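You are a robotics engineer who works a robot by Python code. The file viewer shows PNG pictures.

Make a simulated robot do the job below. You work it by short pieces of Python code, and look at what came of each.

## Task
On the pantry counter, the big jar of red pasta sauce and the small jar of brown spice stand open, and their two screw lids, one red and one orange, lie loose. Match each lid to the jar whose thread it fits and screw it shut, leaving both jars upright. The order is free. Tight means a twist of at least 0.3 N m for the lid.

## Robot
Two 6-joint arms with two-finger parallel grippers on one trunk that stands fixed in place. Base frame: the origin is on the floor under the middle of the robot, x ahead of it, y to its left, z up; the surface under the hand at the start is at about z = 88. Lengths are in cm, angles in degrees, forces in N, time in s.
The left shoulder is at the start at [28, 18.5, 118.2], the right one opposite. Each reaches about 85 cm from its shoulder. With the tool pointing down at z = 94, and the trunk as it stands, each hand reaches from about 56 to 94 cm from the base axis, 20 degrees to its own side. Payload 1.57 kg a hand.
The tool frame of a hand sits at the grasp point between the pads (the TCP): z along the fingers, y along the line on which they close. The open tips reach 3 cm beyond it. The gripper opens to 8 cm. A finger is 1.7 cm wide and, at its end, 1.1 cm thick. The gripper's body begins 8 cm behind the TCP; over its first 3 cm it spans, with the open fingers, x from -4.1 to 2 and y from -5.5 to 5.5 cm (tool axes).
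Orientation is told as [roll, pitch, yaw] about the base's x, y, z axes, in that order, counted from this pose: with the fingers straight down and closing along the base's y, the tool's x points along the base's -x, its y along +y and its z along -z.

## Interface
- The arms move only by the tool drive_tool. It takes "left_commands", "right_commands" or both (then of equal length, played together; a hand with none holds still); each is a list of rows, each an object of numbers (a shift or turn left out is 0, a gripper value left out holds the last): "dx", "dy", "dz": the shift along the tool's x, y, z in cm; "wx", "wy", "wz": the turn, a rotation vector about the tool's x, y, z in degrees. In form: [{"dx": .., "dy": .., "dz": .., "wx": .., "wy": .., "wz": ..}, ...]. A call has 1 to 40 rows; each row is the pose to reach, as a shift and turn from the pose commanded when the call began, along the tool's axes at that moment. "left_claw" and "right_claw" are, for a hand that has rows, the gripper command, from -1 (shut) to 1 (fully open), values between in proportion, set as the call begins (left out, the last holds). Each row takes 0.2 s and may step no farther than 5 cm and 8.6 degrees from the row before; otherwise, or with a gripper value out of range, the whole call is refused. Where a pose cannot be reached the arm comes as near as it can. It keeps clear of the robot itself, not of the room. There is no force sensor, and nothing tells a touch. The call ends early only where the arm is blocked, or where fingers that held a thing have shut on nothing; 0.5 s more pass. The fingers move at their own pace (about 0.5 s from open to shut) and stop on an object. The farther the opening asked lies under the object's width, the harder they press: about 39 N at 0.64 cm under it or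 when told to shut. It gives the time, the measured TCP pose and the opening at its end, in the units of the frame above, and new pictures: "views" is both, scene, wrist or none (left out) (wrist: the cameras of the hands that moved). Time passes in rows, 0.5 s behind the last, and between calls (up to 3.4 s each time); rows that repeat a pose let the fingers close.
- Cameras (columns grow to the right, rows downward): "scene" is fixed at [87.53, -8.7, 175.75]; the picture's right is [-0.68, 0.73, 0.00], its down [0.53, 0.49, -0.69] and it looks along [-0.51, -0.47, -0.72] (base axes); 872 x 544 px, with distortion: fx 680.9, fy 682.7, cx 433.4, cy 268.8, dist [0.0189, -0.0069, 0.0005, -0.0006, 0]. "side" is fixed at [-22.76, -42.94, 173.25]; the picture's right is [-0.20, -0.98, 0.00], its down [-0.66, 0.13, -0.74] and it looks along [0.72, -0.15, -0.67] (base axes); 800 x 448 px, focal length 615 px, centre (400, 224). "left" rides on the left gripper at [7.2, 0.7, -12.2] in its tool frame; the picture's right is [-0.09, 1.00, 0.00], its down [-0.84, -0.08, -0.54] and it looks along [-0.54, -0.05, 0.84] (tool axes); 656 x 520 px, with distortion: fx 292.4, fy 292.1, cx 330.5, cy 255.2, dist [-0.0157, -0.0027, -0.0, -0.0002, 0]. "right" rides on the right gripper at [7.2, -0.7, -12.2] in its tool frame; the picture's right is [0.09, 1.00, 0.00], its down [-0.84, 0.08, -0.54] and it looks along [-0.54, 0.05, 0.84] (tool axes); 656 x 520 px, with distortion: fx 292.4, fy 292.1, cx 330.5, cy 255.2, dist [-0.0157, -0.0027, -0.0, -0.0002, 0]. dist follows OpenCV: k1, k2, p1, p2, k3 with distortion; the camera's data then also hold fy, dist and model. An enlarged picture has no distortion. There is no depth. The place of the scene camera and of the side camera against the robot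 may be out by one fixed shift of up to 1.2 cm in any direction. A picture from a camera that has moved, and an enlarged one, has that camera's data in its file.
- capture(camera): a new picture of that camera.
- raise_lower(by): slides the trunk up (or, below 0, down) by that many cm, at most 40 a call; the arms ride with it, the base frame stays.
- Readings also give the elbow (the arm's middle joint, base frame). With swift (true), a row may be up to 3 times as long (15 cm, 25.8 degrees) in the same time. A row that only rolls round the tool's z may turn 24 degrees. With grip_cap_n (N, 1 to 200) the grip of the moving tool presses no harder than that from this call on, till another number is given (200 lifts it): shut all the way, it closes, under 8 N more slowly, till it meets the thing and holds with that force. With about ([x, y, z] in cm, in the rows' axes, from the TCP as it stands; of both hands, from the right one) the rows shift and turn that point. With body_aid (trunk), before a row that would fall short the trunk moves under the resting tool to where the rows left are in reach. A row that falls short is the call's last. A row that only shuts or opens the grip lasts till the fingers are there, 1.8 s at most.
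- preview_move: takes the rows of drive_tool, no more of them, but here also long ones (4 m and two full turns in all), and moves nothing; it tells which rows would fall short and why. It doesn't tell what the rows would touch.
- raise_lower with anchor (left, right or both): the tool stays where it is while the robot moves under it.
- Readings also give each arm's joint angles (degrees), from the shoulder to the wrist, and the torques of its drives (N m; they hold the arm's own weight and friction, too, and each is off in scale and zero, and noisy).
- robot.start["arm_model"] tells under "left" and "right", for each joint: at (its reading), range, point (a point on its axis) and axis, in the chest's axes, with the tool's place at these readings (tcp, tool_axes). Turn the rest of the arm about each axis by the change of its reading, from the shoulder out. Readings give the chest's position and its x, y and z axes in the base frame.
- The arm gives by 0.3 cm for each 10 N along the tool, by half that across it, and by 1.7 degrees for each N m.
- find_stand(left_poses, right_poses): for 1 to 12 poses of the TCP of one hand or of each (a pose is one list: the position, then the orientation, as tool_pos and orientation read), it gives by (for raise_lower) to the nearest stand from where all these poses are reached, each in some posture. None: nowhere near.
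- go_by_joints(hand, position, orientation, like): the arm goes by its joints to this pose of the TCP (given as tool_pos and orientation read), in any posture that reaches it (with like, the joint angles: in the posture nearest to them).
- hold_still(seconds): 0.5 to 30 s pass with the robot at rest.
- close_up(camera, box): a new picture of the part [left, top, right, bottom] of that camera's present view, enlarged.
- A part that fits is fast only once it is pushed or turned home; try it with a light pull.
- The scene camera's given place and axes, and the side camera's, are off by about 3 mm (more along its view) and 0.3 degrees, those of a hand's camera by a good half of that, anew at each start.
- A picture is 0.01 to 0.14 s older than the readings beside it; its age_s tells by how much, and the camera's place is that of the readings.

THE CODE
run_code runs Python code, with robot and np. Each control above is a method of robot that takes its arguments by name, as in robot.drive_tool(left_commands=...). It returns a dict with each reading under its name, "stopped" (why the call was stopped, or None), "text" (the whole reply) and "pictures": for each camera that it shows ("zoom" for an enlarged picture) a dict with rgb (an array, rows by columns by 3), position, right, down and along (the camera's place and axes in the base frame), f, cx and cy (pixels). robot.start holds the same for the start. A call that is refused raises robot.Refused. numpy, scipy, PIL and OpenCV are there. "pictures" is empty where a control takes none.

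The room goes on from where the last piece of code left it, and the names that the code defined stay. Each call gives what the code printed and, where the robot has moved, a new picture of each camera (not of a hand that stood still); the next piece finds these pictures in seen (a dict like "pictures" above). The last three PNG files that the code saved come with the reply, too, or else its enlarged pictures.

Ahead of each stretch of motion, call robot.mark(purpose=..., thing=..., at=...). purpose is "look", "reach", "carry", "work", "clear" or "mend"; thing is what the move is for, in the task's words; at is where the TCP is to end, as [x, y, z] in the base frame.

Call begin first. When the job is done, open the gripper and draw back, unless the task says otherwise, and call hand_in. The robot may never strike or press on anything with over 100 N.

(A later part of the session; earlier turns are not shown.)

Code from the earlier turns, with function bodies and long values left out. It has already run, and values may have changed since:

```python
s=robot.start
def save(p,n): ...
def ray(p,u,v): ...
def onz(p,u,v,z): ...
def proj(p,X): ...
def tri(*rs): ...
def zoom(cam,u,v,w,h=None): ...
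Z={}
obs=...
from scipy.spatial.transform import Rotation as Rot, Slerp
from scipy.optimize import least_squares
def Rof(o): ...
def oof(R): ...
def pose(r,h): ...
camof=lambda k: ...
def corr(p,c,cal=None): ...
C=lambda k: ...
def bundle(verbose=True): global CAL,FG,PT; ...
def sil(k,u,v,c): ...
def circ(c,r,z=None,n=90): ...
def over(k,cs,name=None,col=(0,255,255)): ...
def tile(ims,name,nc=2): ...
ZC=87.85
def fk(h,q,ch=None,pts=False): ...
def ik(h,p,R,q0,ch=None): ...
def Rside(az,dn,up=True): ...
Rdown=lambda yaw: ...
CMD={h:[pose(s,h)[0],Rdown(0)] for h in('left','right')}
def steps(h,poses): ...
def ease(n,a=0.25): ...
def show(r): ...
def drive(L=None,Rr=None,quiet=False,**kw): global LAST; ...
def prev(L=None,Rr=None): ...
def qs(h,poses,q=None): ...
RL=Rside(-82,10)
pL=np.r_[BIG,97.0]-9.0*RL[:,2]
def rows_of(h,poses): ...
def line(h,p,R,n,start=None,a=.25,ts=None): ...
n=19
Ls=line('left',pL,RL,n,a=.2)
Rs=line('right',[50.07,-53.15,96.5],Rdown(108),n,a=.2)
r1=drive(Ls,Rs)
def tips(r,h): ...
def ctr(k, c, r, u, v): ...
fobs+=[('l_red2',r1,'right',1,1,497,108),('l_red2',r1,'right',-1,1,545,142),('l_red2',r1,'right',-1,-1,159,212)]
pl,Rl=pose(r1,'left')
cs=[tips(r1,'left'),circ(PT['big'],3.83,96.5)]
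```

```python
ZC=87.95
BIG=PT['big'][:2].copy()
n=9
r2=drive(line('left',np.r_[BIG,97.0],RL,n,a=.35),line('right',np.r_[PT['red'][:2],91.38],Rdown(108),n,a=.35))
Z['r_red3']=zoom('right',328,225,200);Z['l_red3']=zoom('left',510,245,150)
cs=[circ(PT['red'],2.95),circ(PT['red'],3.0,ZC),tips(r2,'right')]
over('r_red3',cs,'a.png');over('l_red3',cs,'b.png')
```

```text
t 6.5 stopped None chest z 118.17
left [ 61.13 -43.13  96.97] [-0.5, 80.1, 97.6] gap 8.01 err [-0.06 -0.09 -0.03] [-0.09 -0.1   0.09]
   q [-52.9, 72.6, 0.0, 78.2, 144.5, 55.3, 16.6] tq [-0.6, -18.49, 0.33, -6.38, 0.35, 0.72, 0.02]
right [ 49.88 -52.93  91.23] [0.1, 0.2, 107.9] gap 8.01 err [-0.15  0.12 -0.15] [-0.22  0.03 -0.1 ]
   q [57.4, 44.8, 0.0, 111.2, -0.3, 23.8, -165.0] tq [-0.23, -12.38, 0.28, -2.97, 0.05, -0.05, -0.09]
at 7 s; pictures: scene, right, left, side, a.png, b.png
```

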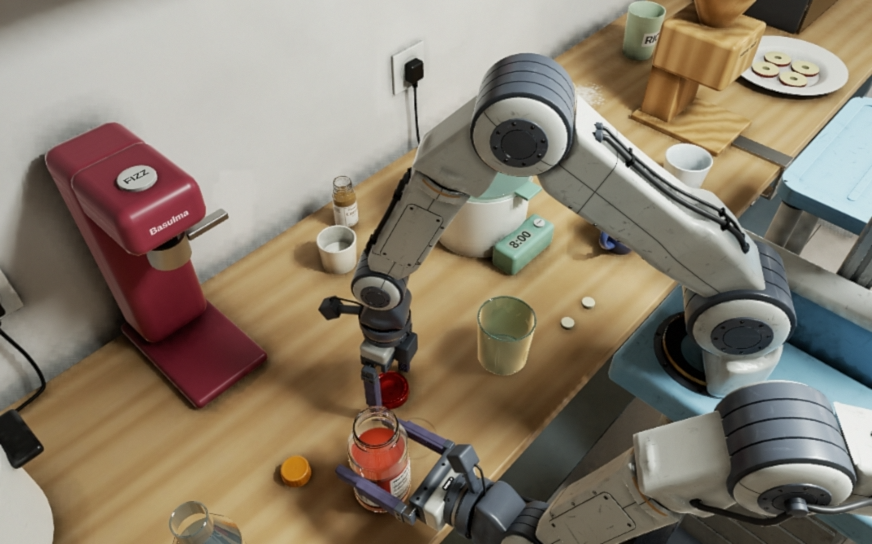

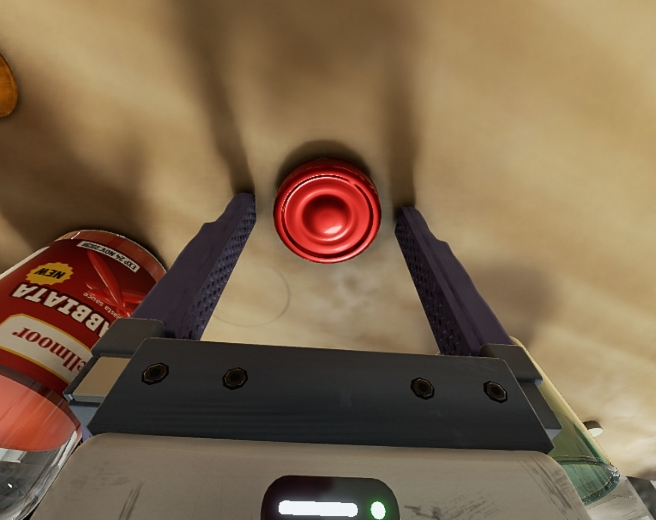

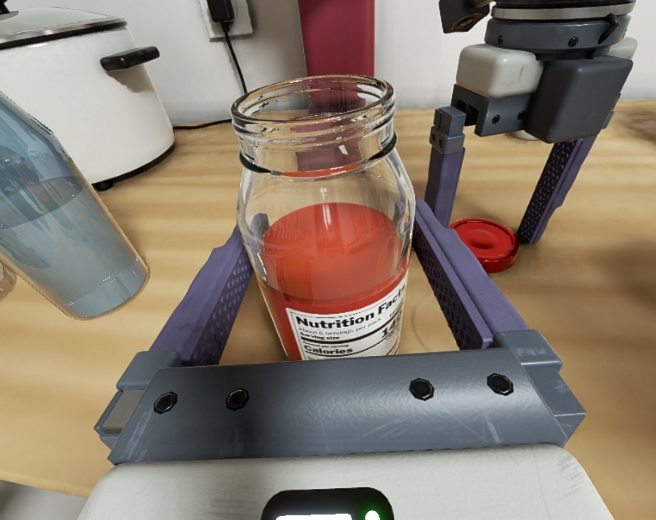

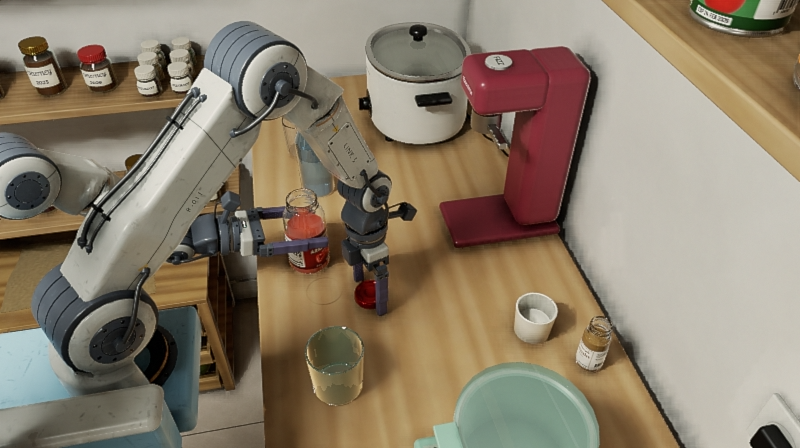

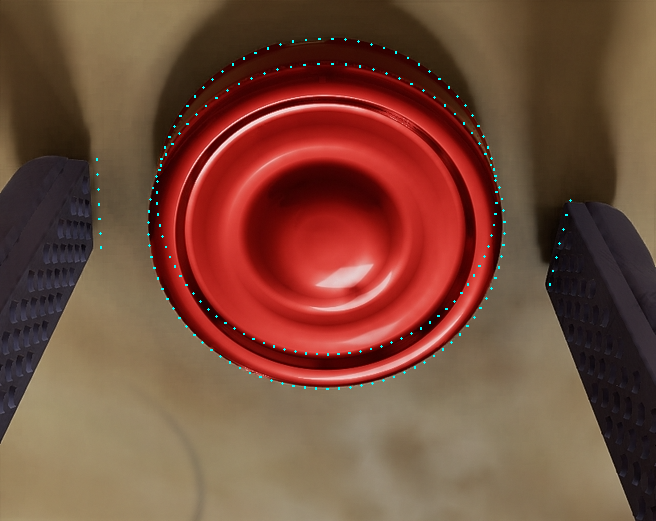

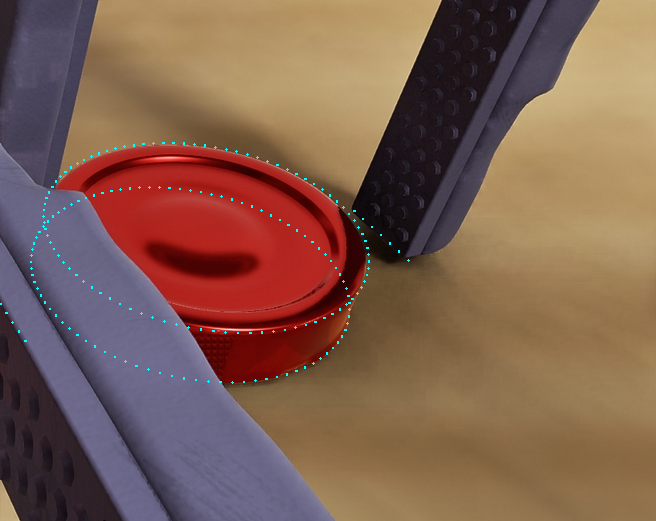

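```python
def campose(p):
    A=np.stack([p['right'],p['down'],p['along']],1);u,_,vt=np.linalg.svd(A);return np.array(p['position'],float),u@vt
for h,l in {'right':[(s,'r_0'),(r1,'r_red2'),(r2,'r_red3')],'left':[(s,'l_0'),(r1,'l_red2'),(r2,'l_red3')]}.items():
    for rd,k in l:
        p,R=pose(rd,h);c,A=campose(Z[k]);print(h,R.T@(c-p),Rot.from_matrix(R.T@A).as_rotvec(degrees=True))
r3=drive([tuple(CMD['left'])],[tuple(CMD['right'])],left_claw=-1,right_claw=-1,grip_cap_n=25)
from scipy.interpolate import CubicSpline
def bez(ctrl,n,a=.25,m=400):
    ctrl=np.array(ctrl,float);t=np.linspace(0,1,m)[:,None,None];c=np.repeat(ctrl[None],m,0)
    while c.shape[1]>1:c=c[:,:-1]*(1-t)+c[:,1:]*t
    c=c[:,0];d=np.r_[0,np.cumsum(np.linalg.norm(np.diff(c,axis=0),axis=1))]
    return np.stack([np.interp(ease(n,a)*d[-1],d,c[:,i]) for i in range(3)],1)
def poly(pts,n,rad=4,a=.25):
    pts=np.array(pts,float);c=[pts[0]];rad=np.broadcast_to(rad,len(pts)-2)
    for i in range(1,len(pts)-1):
        u=pts[i-1]-pts[i];v=pts[i+1]-pts[i];lu,lv=np.linalg.norm(u),np.linalg.norm(v)
        A=pts[i]+u/lu*min(rad[i-1],lu*(1 if i==1 else .5));B=pts[i]+v/lv*min(rad[i-1],lv*(1 if i==len(pts)-2 else .5))
        c+=[A*(1-t)**2+2*t*(1-t)*pts[i]+B*t*t for t in np.linspace(0,1,30)]
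    c=np.array(c+[pts[-1]]);d=np.r_[0,np.cumsum(np.linalg.norm(np.diff(c,axis=0),axis=1)+1e-9)]
    return np.stack([np.interp(ease(n,a)*d[-1],d,c[:,i]) for i in range(3)],1)
assert 5.5<r3['right_finger_gap']<6.2 and 7.1<r3['left_finger_gap']<7.8
p0=CMD['right'][0];n=13
tgt=np.r_[BIG,108.0]
ps=poly([p0,np.r_[p0[:2],110.2],np.r_[BIG,110.2],tgt],n,rad=[6,3])
print(ps)
path=[(p,Rdown(108+24*t)) for p,t in zip(ps,ease(n))]
print(steps('right',path),qs('right',path)[-1])
robot.mark(purpose='carry',thing='red lid onto the big jar of pasta sauce',at=[61.2,-43.0,106.2])
r4=drive(None,path,grip_cap_n=18)
```

```text
right [  7.34  -0.68 -12.08] [-26.57 -24.18  82.22]
right [  7.21  -0.65 -12.37] [-26.41 -24.2   82.11]
right [  7.37  -0.76 -12.27] [-26.43 -24.24  82.28]
left [  7.37   0.6  -12.2 ] [-24.82 -27.08  92.33]
left [  7.18   0.72 -12.05] [-24.67 -27.44  92.26]
left [  7.19   0.68 -12.26] [-24.9  -27.14  92.44]
t 7.7 stopped None chest z 118.17
left [ 61.09 -43.1   96.99] [-0.5, 80.3, 97.6] gap 7.34 err [-0.1  -0.06 -0.01] [-0.29 -0.13  0.09]
   q [-52.9, 72.7, 0.0, 78.2, 144.6, 55.4, 16.5] tq [-1.27, -17.72, 0.42, -4.47, -0.38, 0.71, 0.06]
right [ 49.9  -52.96  91.26] [0.1, 0.2, 107.9] gap 5.94 err [-0.13  0.09 -0.12] [-0.22  0.03 -0.1 ]
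   q [57.4, 44.8, 0.0, 111.1, -0.3, 24.0, -165.0] tq [-0.28, -12.64, 0.32, -3.05, 0.1, -0.01, -0.11]
[[ 50.03 -53.05  91.9 ]
 [ 50.03 -53.05  93.45]
 [ 50.03 -53.05  96.03]
 [ 50.03 -53.05  99.38]
 [ 50.03 -53.05 102.74]
 [ 50.16 -52.93 106.09]
 [ 51.36 -51.86 108.96]
 [ 53.66 -49.8  110.14]
 [ 56.15 -47.56 110.2 ]
 [ 58.65 -45.31 110.2 ]
 [ 60.52 -43.64 109.75]
 [ 61.15 -43.07 108.51]
 [ 61.19 -43.04 108.  ]]
(np.float64(3.3567458841124846), np.float64(2.4566929133858473)) [  36.49   24.3     0.    106.09    0.     49.63 -168.5     0.  ]
t 9.4 stopped None chest z 118.17
left [ 61.09 -43.1   96.99] [-0.4, 80.3, 97.7] gap 7.34 err [-0.1  -0.06 -0.01] [-0.29 -0.11  0.09]
   q [-52.9, 72.7, 0.0, 78.2, 144.6, 55.5, 16.5] tq [-1.12, -17.23, 0.59, -4.83, -0.29, 0.71, 0.05]
right [ 50.23 -52.7  103.89] [0.7, 0.3, 116.9] gap 5.99 err [-10.96  -9.66  -4.11] [ -0.65   0.41 -15.1 ]
   q [56.7, 27.9, 0.0, 109.9, -1.1, 42.1, -172.8] tq [0.07, -10.67, -0.04, -4.43, 0.08, 0.12, -0.09]
at 9 s; pictures: scene, right, left, side
```

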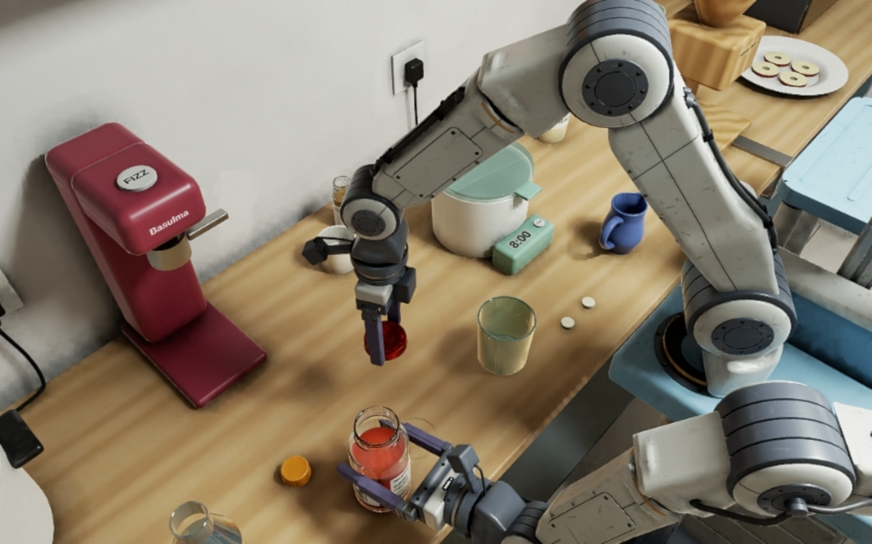

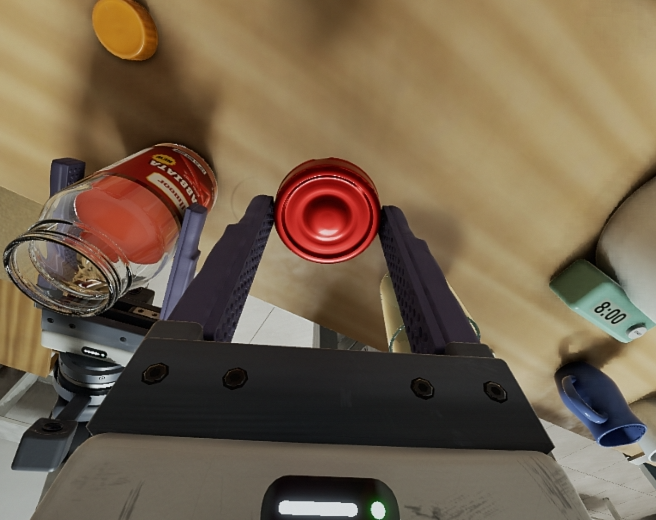

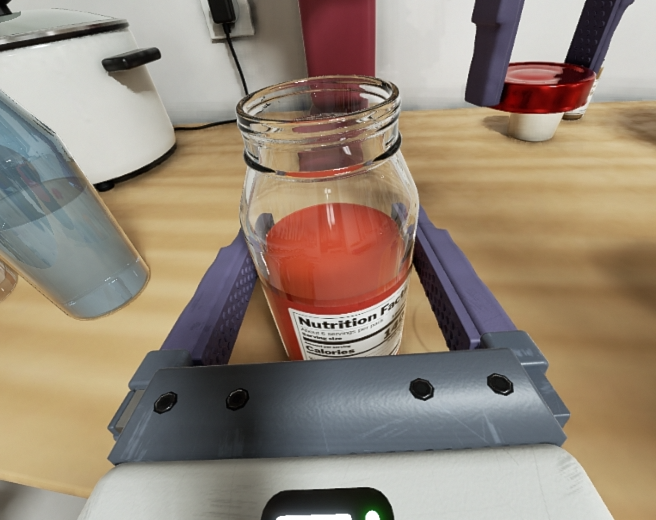

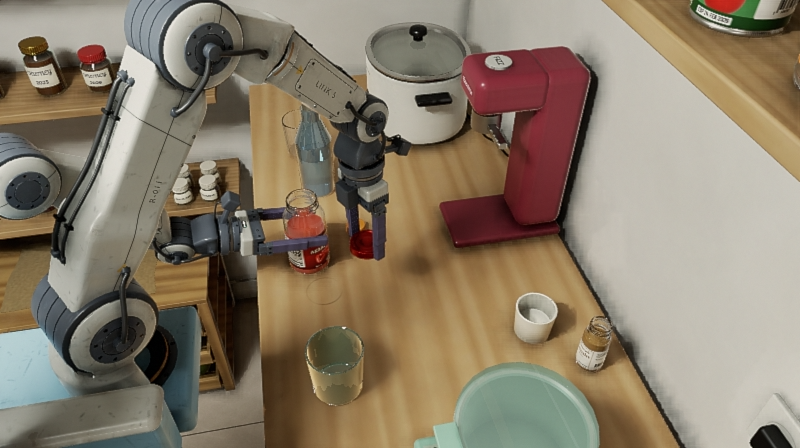

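```python
print(r4['text'])
OFF={'right':(np.array([7.25,-0.7,-12.22]),Rot.from_rotvec([-26.47,-24.21,82.2],degrees=True).as_matrix()),'left':(np.array([7.25,0.68,-12.2]),Rot.from_rotvec([-24.8,-27.2,92.34],degrees=True).as_matrix())}
def tcp_from(p,h):
    c,A=campose(p);R=A@OFF[h][1].T;return c-R@OFF[h][0],R
Z['r_j4']=zoom('right',80,260,160);Z['l_top4']=zoom('left',320,125,220);Z['r_red4']=zoom('right',328,225,200)
for k in('r_red3','r_j4'):
    p,R=tcp_from(Z[k],'right');print(p,oof(R))
cs=[circ(PT['big'],2.65),circ(PT['big'],2.88,102.1)]
over('r_j4',cs,'a.png');over('l_top4',cs,'b.png')
tile([over('r_red3',[]),over('r_red4',[])],'c.png')
```

```text
time_s: 9.4
left_tool_pos: [61.09, -43.1, 96.99]
left_orientation: [-0.4, 80.3, 97.7]
left_finger_gap: 7.34
left_joint angles: [-52.9, 72.7, 0.0, 78.2, 144.6, 55.5, 16.5]
left_joint torques: [-1.12, -17.23, 0.59, -4.83, -0.29, 0.71, 0.05]
left_elbow: [47.58, -7.25, 124.65]
right_tool_pos: [50.23, -52.7, 103.89]
right_orientation: [0.7, 0.3, 116.9]
right_finger_gap: 5.99
right_joint angles: [56.7, 27.9, 0.0, 109.9, -1.1, 42.1, -172.8]
right_joint torques: [0.07, -10.67, -0.04, -4.43, 0.08, 0.12, -0.09]
right_elbow: [37.85, -33.94, 145.66]
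right hand out of reach, approached as far as the arm can: row 6 (row 6: joint 6 at its end (1 is at the shoulder); short by 2.2 cm and 2.0 degrees)
right joints allow a turn about the tool's z of: [340.0, 0.0]
trunk travel left (down, up): [-77.7, 21.3]
chest position: [28.03, -0.02, 118.17]
chest axes: [[1.0, -0.0001, -0.0001], [0.0001, 1.0, 0.0001], [0.0001, -0.0001, 1.0]]
[ 49.98 -53.02  91.27] [  0.08   0.21 107.82]
[ 50.02 -52.66 103.82] [  0.76   0.17 116.71]
at 9 s; pictures: a.png, b.png, c.png
```

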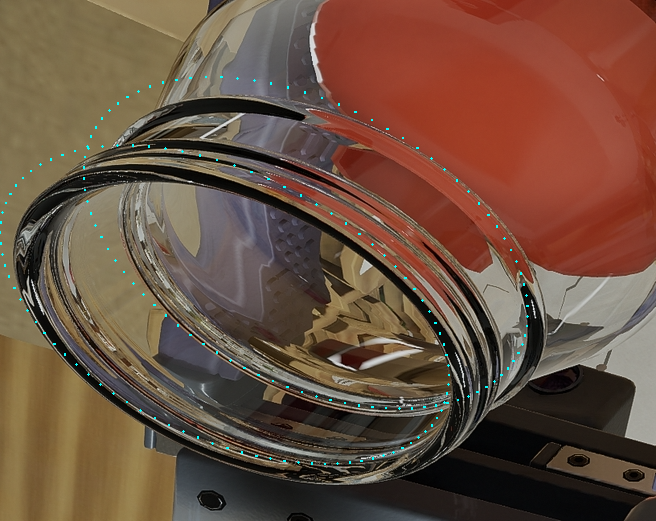

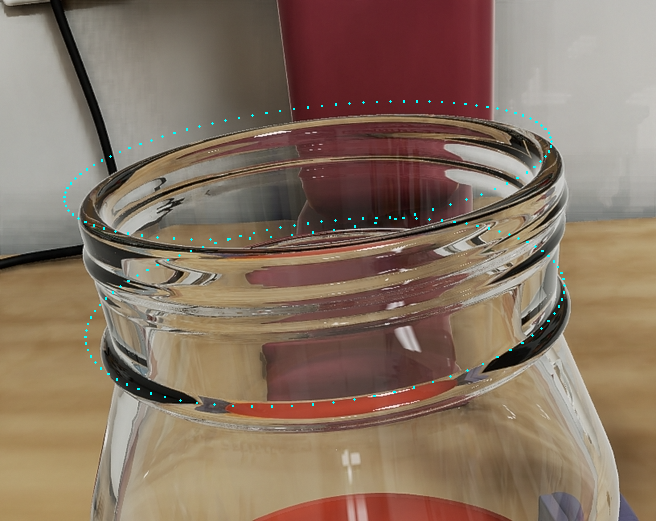

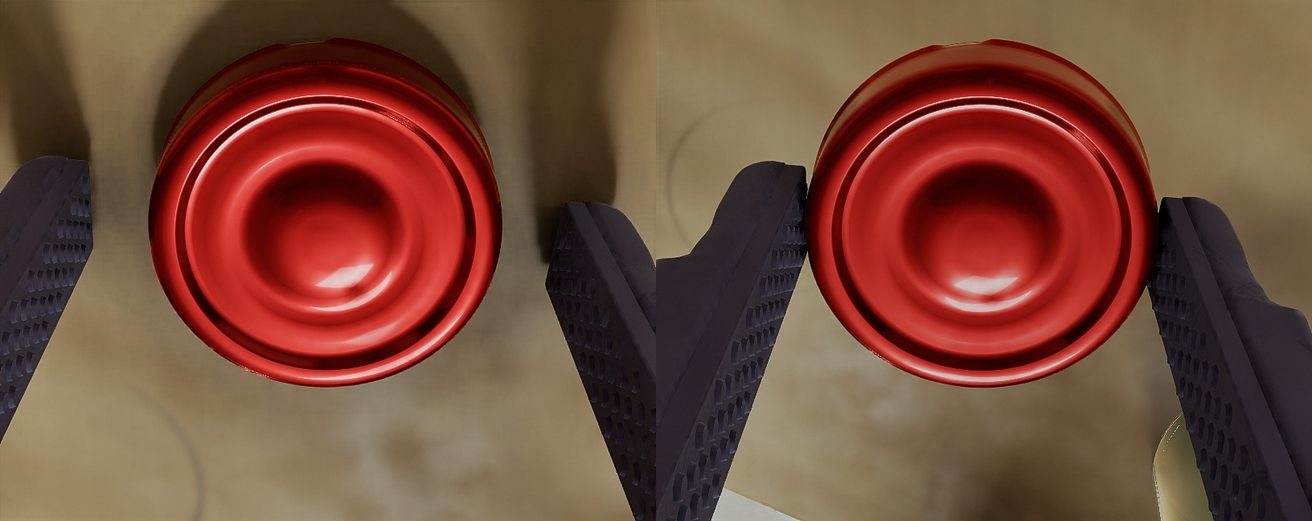

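```python
CMD['right']=[np.array([50.13,-52.68,103.9]),Rof([0.72,0.25,116.8])]
azr=lambda p:np.degrees(np.arctan2(p[1]+18.5,p[0]-28.0))
Rj7=lambda p,j7:Rdown(azr(p)-j7)
_drive=drive
def drive(L=None,Rr=None,**kw):
    if L is not None and Rr is not None:
        n=max(len(L),len(Rr));L=list(L)+[L[-1]]*(n-len(L));Rr=list(Rr)+[Rr[-1]]*(n-len(Rr))
    a={}
    if L is not None:a['left_commands']=rows_of('left',L)
    if Rr is not None:a['right_commands']=rows_of('right',Rr)
    t=robot.preview_move(**a)['text']
    if 'every row is in reach' not in t: raise RuntimeError('preview: '+t)
    r=_drive(L,Rr,**kw)
    if 'out of reach' in r['text']: print(r['text']);raise RuntimeError('short')
    return r
BIG=np.array([61.05,-43.02]);p0=CMD['right'][0];n=10
ps=poly([p0,np.r_[p0[:2],109.5],np.r_[BIG,109.5],np.r_[BIG,107.8]],n,rad=[5,2.5])
path=[(p,Rj7(p,-169)) for p in ps];print(steps('right',path))
robot.mark(purpose='carry',thing='red lid onto the big jar of pasta sauce',at=[61.05,-43.0,106.2])
r5=drive(None,path)
Z['l_top5']=zoom('left',320,95,240);Z['r_red5']=zoom('right',328,215,200);Z['si_5']=zoom('side',305,200,133);Z['sc_5']=zoom('scene',376,420,145)
p,R=tcp_from(Z['r_red5'],'right');print(p,oof(R))
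tile([over('l_top5',[]),over('r_red5',[])],'a.png');tile([over('si_5',[]),over('sc_5',[])],'b.png')
```

```text
(np.float64(2.5299187954060156), np.float64(4.936360510542856))
t 11.9 stopped None chest z 118.17
left [ 61.09 -43.09  96.99] [-0.2, 80.2, 97.8] gap 7.34 err [-0.1  -0.05 -0.01] [-0.19 -0.06 -0.  ]
   q [-52.9, 72.7, 0.0, 78.2, 144.6, 55.5, 16.5] tq [-1.4, -16.65, 0.45, -4.74, -0.31, 0.68, -0.02]
right [ 61.05 -43.29 107.66] [0.2, -0.2, 132.2] gap 5.99 err [ 0.   -0.27 -0.14] [ 0.01  0.28 -0.23]
   q [36.7, 24.8, 0.0, 105.9, -0.1, 49.6, -168.9] tq [-0.08, -10.41, 0.19, -4.34, 0.08, -0.07, -0.07]
[ 61.04 -43.37 107.65] [  0.25  -0.45 132.28]
at 12 s; pictures: scene, right, side, a.png, b.png
```

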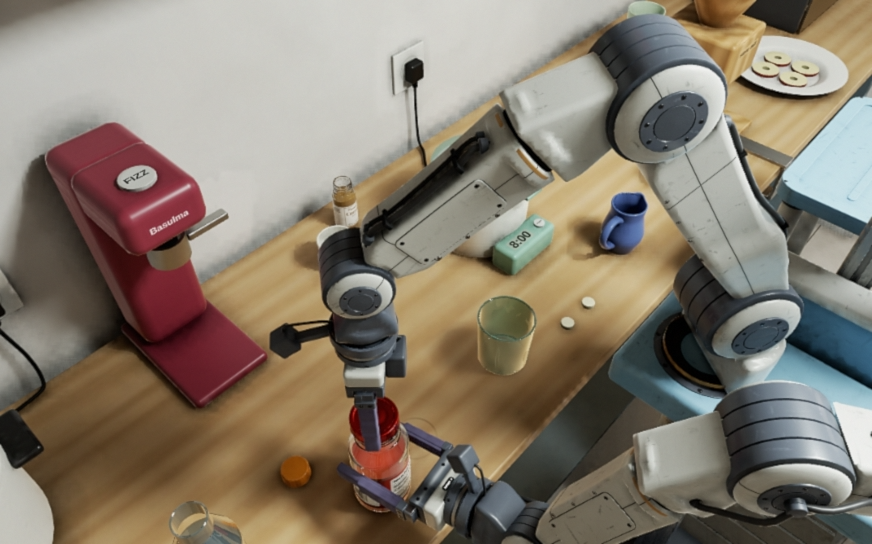

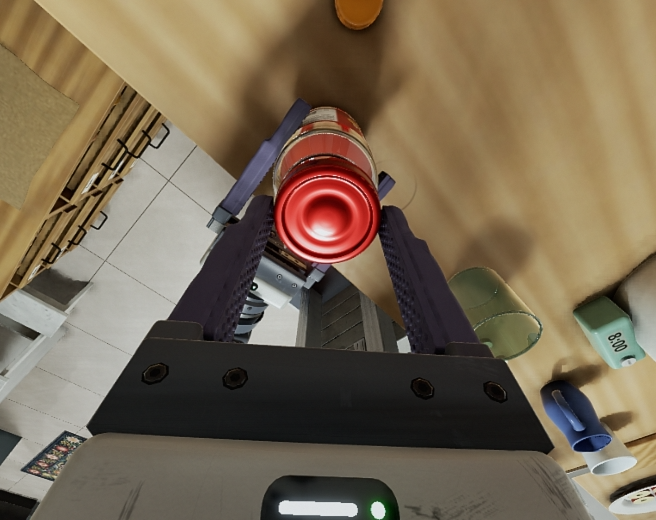

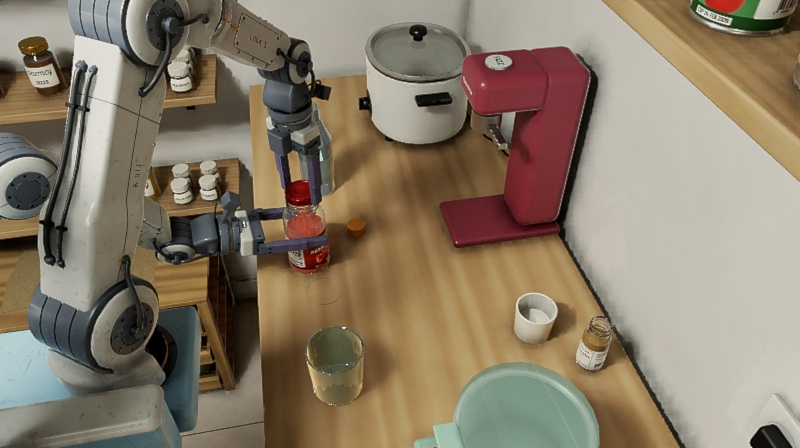

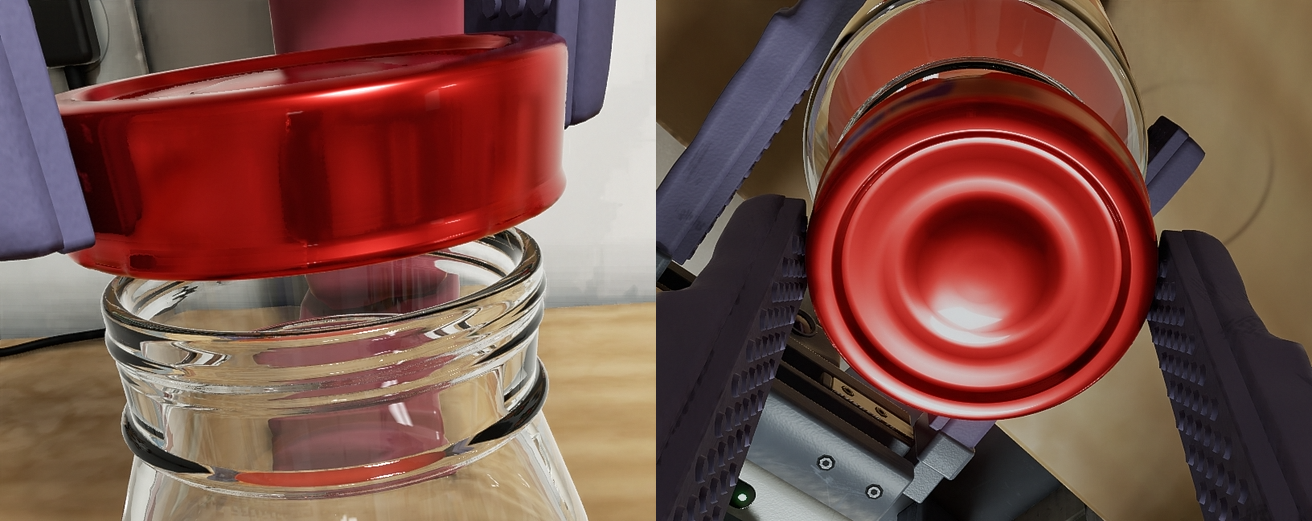

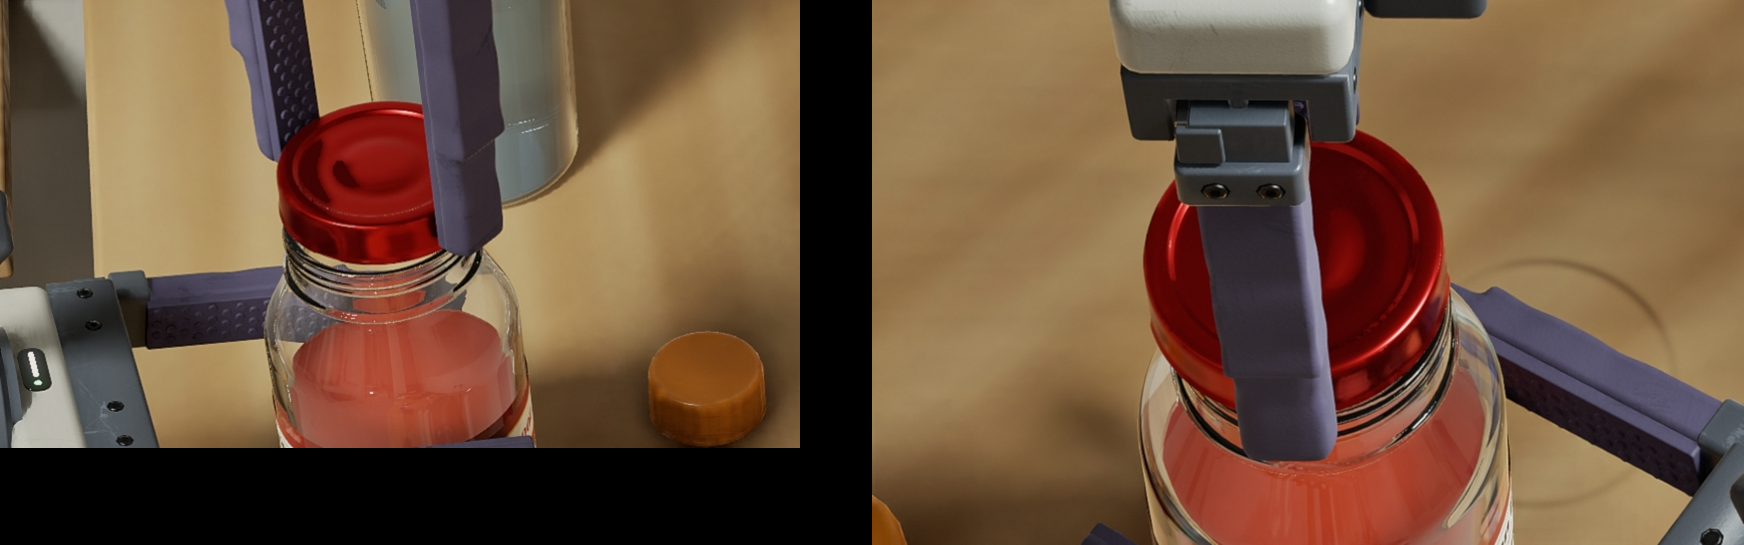

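```python
print('side lid',[sil('si_5',u,v,BIG) for u,v in[(278,180),(279,212)]],'collar',[sil('si_5',u,v,BIG) for u,v in[(285,268),(483,258)]],'body',[sil('si_5',u,v,BIG) for u,v in[(272,400),(531,400)]])
print('scene lid',[sil('sc_5',u,v,BIG) for u,v in[(272,262),(573,245),(279,320),(578,285)]],'body',[sil('sc_5',u,v,BIG) for u,v in[(268,460),(636,450)]])
print('left lid',[sil('l_top5',u,v,BIG) for u,v in[(567,60),(566,188)]],'rim',[sil('l_top5',u,v,BIG) for u,v in[(103,298),(544,258),(122,425),(549,388)]])
print('right lid',[sil('r_red5',u,v,BIG) for u,v in[(151,255),(501,265)]],'body',[sil('r_red5',u,v,BIG) for u,v in[(148,140),(491,150)]])
def fitc(items,c0,r,fixz=False):
    def res(x):
        c=np.r_[x[:2],c0[2] if fixz else x[2]];o=[]
        for k,pts in items:
            q=C(k);e=proj(q,circ(c,r,n=1500));m=e.mean(0);sc=np.linalg.norm(c-q['position'])/q['f']
            for p in pts:
                d=np.linalg.norm(e-p,axis=1);i=d.argmin();t=e[min(i+1,1499)]-e[max(i-1,0)];nn=np.array([t[1],-t[0]])/np.linalg.norm(t)
                o.append((np.array(p)-e[i])@nn*sc)
        return np.array(o)
    o=least_squares(res,np.array(c0,float),diff_step=1e-4);return o.x,np.abs(o.fun).max()
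print('lid bottom',fitc([('l_top5',[(80,265),(130,276),(220,279),(400,258),(500,230),(552,205),(566,186)]),('si_5',[(279,212),(300,245),(370,263),(420,257)]),('sc_5',[(279,320),(305,372),(350,404),(500,396),(555,345),(578,285)])],[61,-43.3,104.4],3.03))
print('collar',fitc([('l_top5',[(122,425),(549,388),(300,493),(200,483),(450,465)]),('si_5',[(285,268),(483,258),(325,313),(455,296)]),('sc_5',[(360,448),(530,425)])],[61,-43,102],2.88))
print('rim',fitc([('l_top4',[(79,213),(562,165),(300,121),(430,114),(170,148),(200,259),(400,238)]),('r_j4',[(17,260),(470,400),(150,162),(350,483),(100,385),(380,255)])],[61,-43,103.5],2.65))
```

```text
side lid [(-2.64, 105.6), (-2.76, 104.43)] collar [(-2.84, 102.31), (2.89, 101.7)] body [(-3.86, 97.3), (3.84, 95.85)]
scene lid [(-3.11, 106.39), (2.72, 105.49), (-3.16, 104.26), (2.77, 103.99)] body [(-3.84, 99.09), (3.77, 97.4)]
left lid [(2.77, 105.16), (2.86, 104.06)] rim [(-2.64, 103.5), (2.67, 103.37), (-2.86, 102.04), (2.83, 101.87)]
right lid [(2.67, 106.53), (-3.07, 107.05)] body [(3.43, 103.12), (-3.56, 103.23)]
lid bottom (array([ 61.15, -43.33, 104.07]), np.float64(0.26059362042718354))
collar (array([ 61.06, -43.09, 101.97]), np.float64(0.3190225679877161))
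rim (array([ 60.99, -42.78, 103.53]), np.float64(0.13753865193337955))
at 12 s; pictures: none, as the robot has not moved
```

```python
CMD['right'][0]=CMD['right'][0]+[0.05,-0.25,-0.1]
CMD['right'][1]=Rot.from_rotvec([0.08,0.38,-0.2],degrees=True).as_matrix()@CMD['right'][1]
Y0=azr(BIG)+169
path=[(np.r_[BIG,z],Rdown(Y0)) for z in(107.4,107.0,106.6,106.25,106.0)]
r6=drive(None,path)
Z['l_top6']=zoom('left',320,95,240);Z['r_red6']=zoom('right',328,215,200)
p,R=tcp_from(Z['r_red6'],'right');print(p,oof(R))
tile([over('l_top6',[]),over('r_red6',[])],'a.png')
```

```text
t 13.3 stopped None chest z 118.2
left [ 61.11 -43.09  96.97] [0.8, 80.1, 98.6] gap 7.33 err [-0.08 -0.05 -0.03] [-0.12  0.12 -0.19]
   q [-52.9, 72.7, 0.0, 78.0, 144.4, 55.3, 16.9] tq [-1.85, -17.84, 0.43, -4.98, -0.73, 0.95, 0.0]
right [ 61.18 -42.98 106.36] [0.0, 0.1, 132.1] gap 5.95 err [0.13 0.04 0.36] [-0.07 -0.07 -0.33]
   q [36.6, 25.7, 0.0, 107.6, 0.1, 46.6, -168.8] tq [-1.21, -7.1, 0.16, -2.8, 0.28, -0.67, -0.03]
[ 61.02 -43.12 106.4 ] [ -0.03   0.01 132.23]
at 13 s; pictures: scene, right, side, a.png
```

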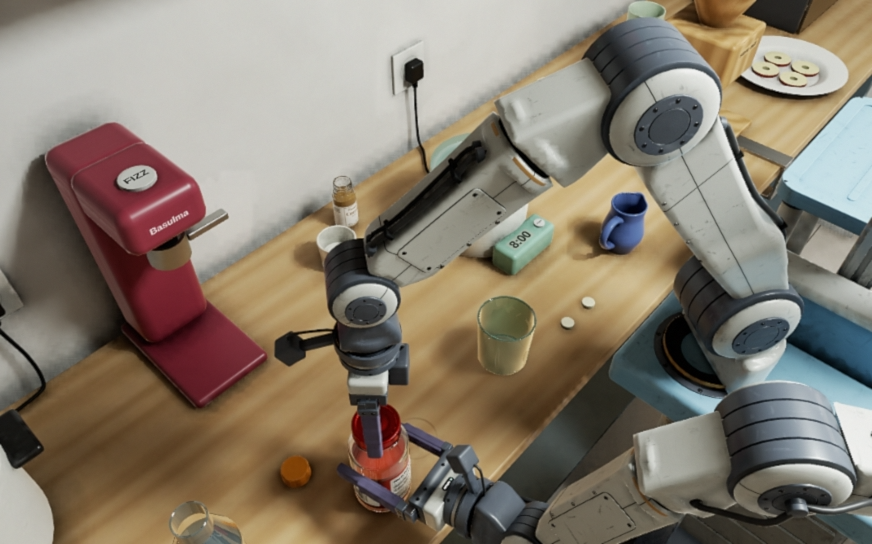

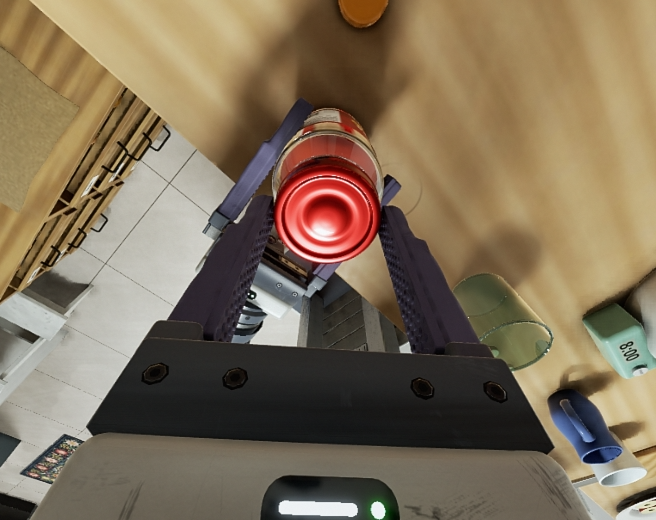

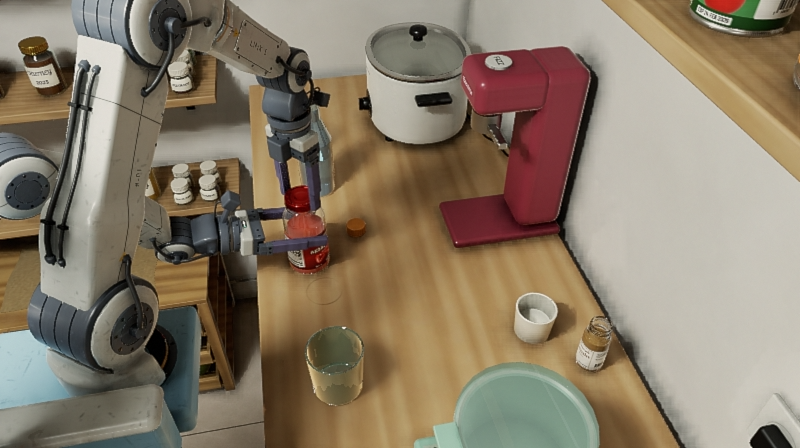

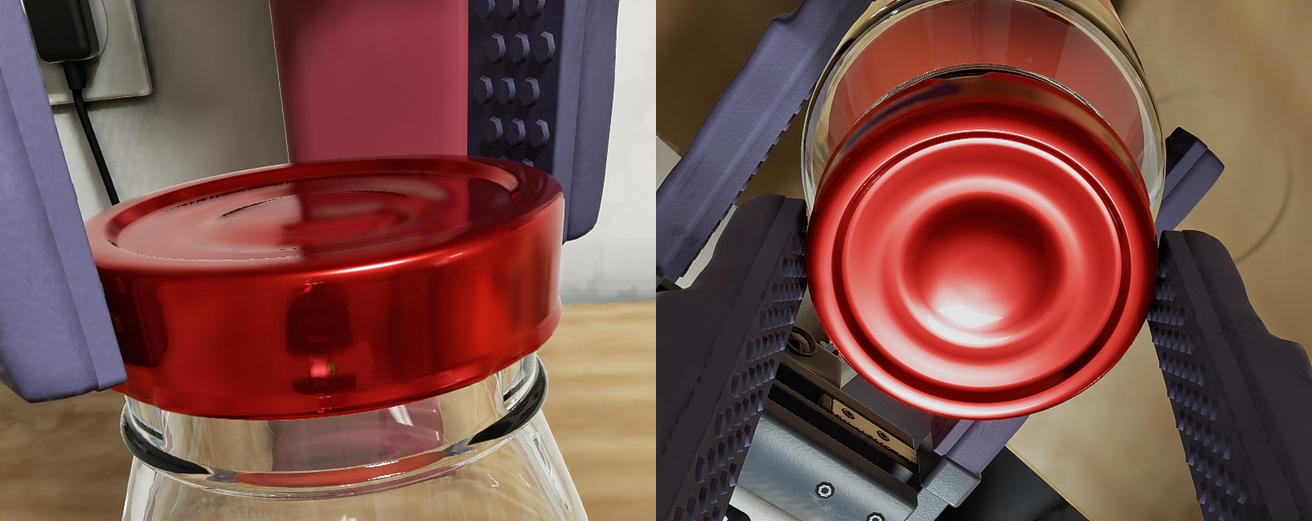

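```python
def turn(c,deg,z1,n,a=.2,**kw):
    p0,Ra=CMD['right']
    path=[(p0+(np.r_[c,z1]-p0)*t,Ra@Rot.from_rotvec([0,0,deg*t],degrees=True).as_matrix()) for t in ease(n,a)]
    return drive(None,path,**kw)
robot.mark(purpose='work',thing='screw the red lid shut on the big jar',at=[61.05,-43.0,105.9])
r7=turn(BIG,250,105.9,15)
Z['l_top7']=zoom('left',320,95,240);Z['r_red7']=zoom('right',328,215,200)
p,R=tcp_from(Z['r_red7'],'right');print(p,oof(R))
tile([over('l_top7',[]),over('r_red7',[])],'a.png')
```

```text
t 16.7 stopped None chest z 118.18
left [ 61.1  -43.1   96.99] [-0.3, 80.3, 97.5] gap 7.33 err [-0.09 -0.06 -0.01] [-0.29 -0.09 -0.2 ]
   q [-52.8, 72.8, 0.0, 78.1, 144.1, 55.7, 16.8] tq [-1.22, -17.64, 0.1, -5.81, -0.23, 0.76, 0.15]
right [ 60.97 -43.18 106.09] [0.0, -0.3, -116.9] gap 5.95 err [-0.08 -0.16  0.19] [-0.27  0.14  0.67]
   q [36.5, 26.0, 0.0, 107.6, -0.4, 46.4, 80.6] tq [-1.24, -8.52, 0.31, -2.57, 0.93, -0.15, 0.16]
[ 61.12 -43.13 106.02] [   0.09   -0.38 -116.68]
at 17 s; pictures: scene, right, side, a.png
```

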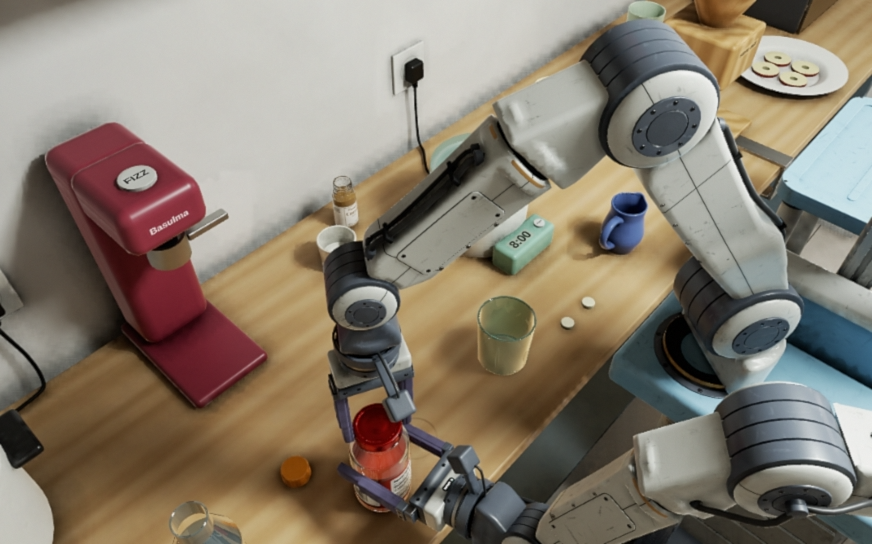

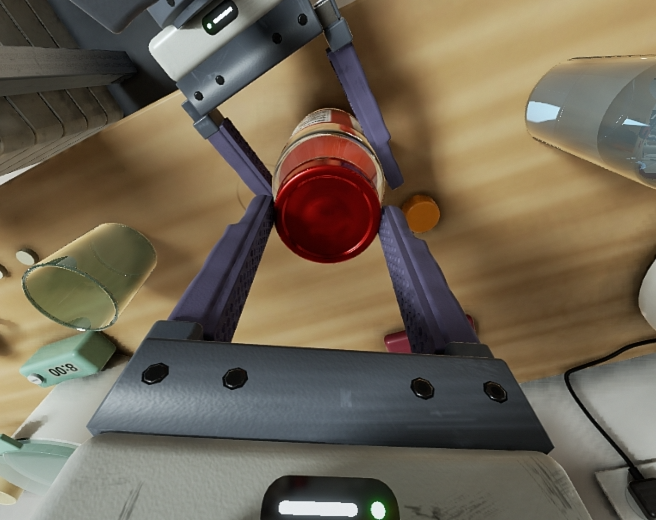

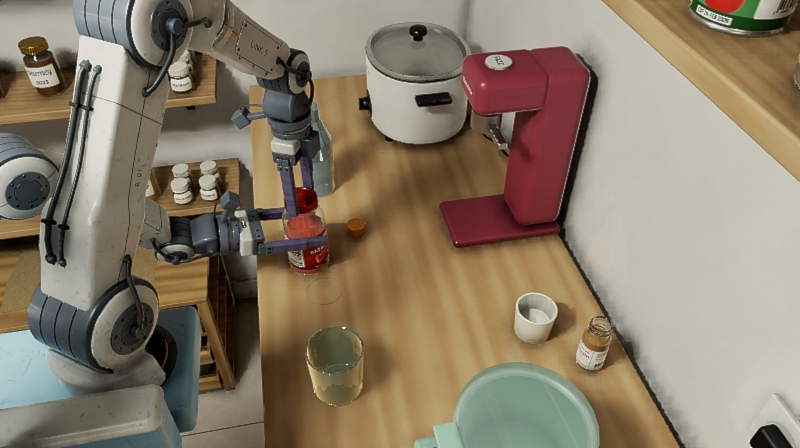

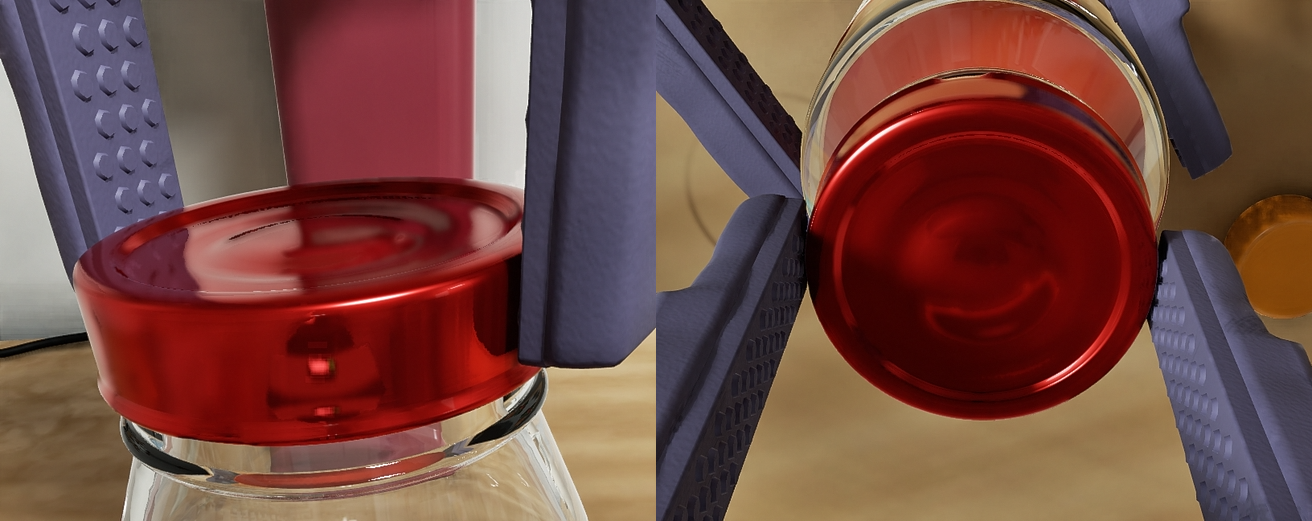

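```python
def look(tag,lv=(320,95,240),rv=(328,215,200),name='a.png'):
    Z['l_'+tag]=zoom('left',*lv);Z['r_'+tag]=zoom('right',*rv);Z['l_full'+tag]=robot.capture(camera='left')['pictures']['left']
    p,R=tcp_from(Z['r_'+tag],'right');print('cam tcp',p,oof(R))
    tile([over('l_'+tag,[]),over('r_'+tag,[]),over('l_full'+tag,[])],name,3)
r8=turn(BIG,88,105.82,9)
look('8')
```

```text
t 18.9 stopped None chest z 118.18
left [ 61.03 -43.03  97.  ] [0.3, 80.1, 97.4] gap 7.3 err [-0.16  0.01  0.  ] [-0.11  0.04 -0.9 ]
   q [-52.5, 72.7, 0.0, 77.9, 142.7, 55.5, 17.6] tq [0.43, -18.9, 0.25, -5.79, 1.09, 0.5, 0.03]
right [ 61.23 -43.05 105.89] [0.1, 0.3, 155.5] gap 5.98 err [ 0.18 -0.03  0.07] [-0.22 -0.23  1.07]
   q [36.5, 26.2, 0.0, 107.8, 0.0, 45.8, 167.9] tq [-0.72, -9.47, 0.11, -3.6, 0.72, 0.43, 0.49]
cam tcp [ 61.06 -43.16 105.88] [  0.12   0.19 155.53]
at 19 s; pictures: scene, right, side, a.png
```

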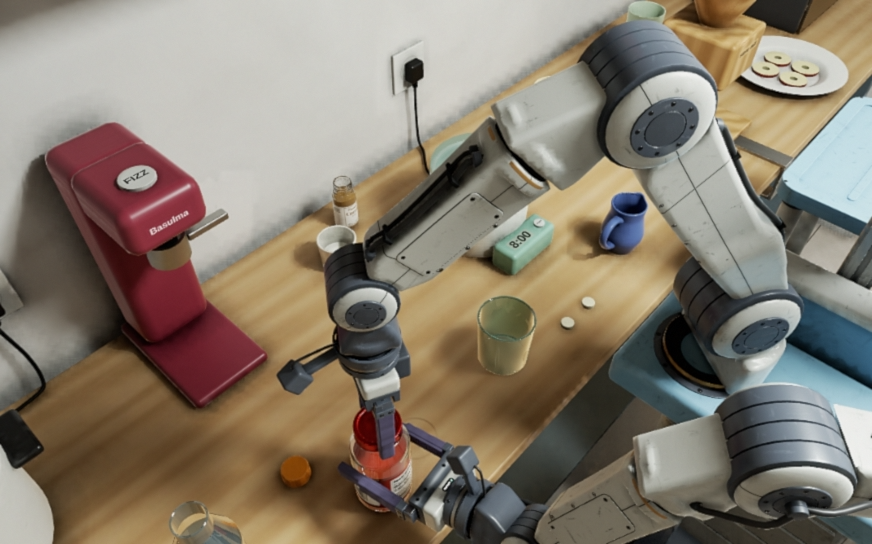

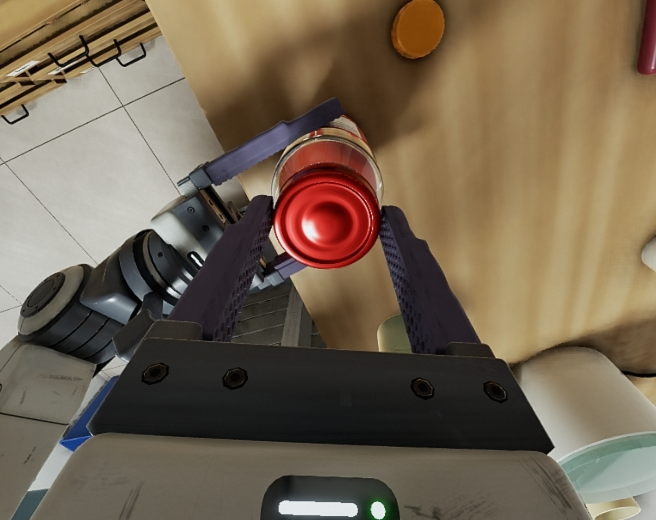

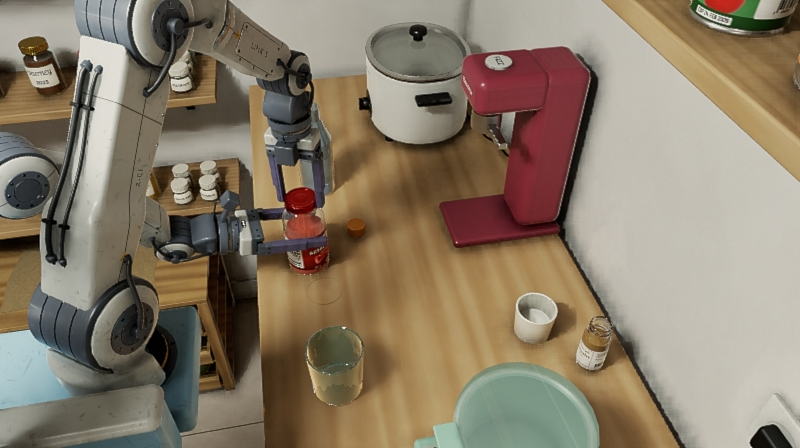

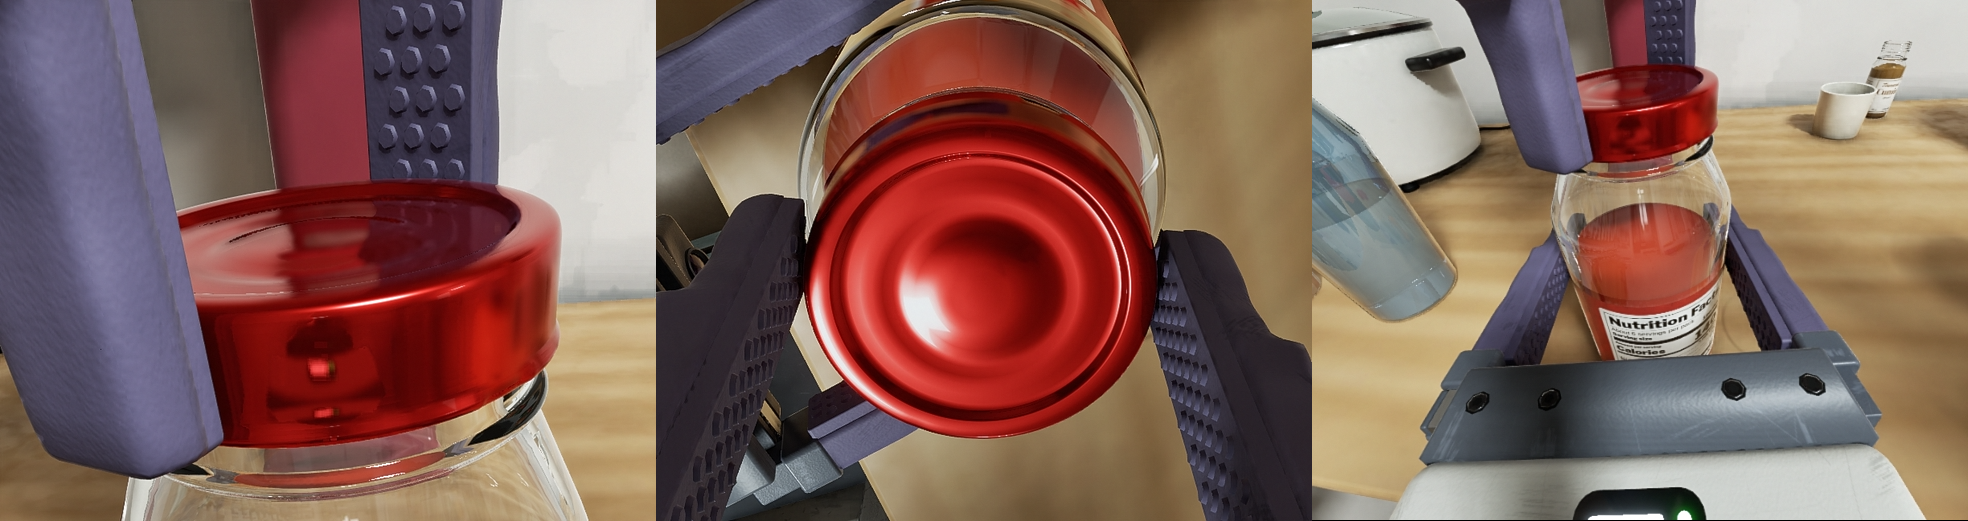

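```python
print('soda lever',tri(ray(C('sc_0'),226,214),ray(C('si_0'),480,128)),'head corner',tri(ray(C('sc_0'),196,186),ray(C('si_0'),470,86)))
robot.mark(purpose='work',thing='light pull on the red lid to check it holds',at=[61.05,-43.0,106.15])
r9=drive(None,[(np.r_[BIG,106.15],CMD['right'][1])])
look('9')
```

```text
soda lever (array([ 57.82, -73.38, 116.58]), [0.015425087148254099, 0.015425087148261855]) head corner (array([ 60.75, -72.27, 123.2 ]), [0.4396069214488761, 0.4396069214488671])
t 19.4 stopped None chest z 118.15
left [ 61.02 -43.01  97.01] [-0.3, 80.3, 97.0] gap 7.3 err [-0.17  0.03  0.01] [-0.29 -0.09 -0.7 ]
   q [-52.6, 72.7, 0.0, 78.1, 143.0, 55.7, 17.3] tq [0.96, -18.78, 0.66, -6.35, 1.28, 0.39, 0.07]
right [ 61.2  -43.02 105.9 ] [0.1, 0.3, 155.4] gap 5.99 err [ 0.15  0.   -0.25] [-0.22 -0.23  0.97]
   q [36.5, 26.1, 0.0, 107.9, 0.0, 45.8, 168.1] tq [-0.24, -13.04, 0.33, -4.36, 0.61, 0.81, 0.45]
cam tcp [ 61.03 -43.13 105.88] [  0.15   0.22 155.45]
at 19 s; pictures: scene, side, a.png
```

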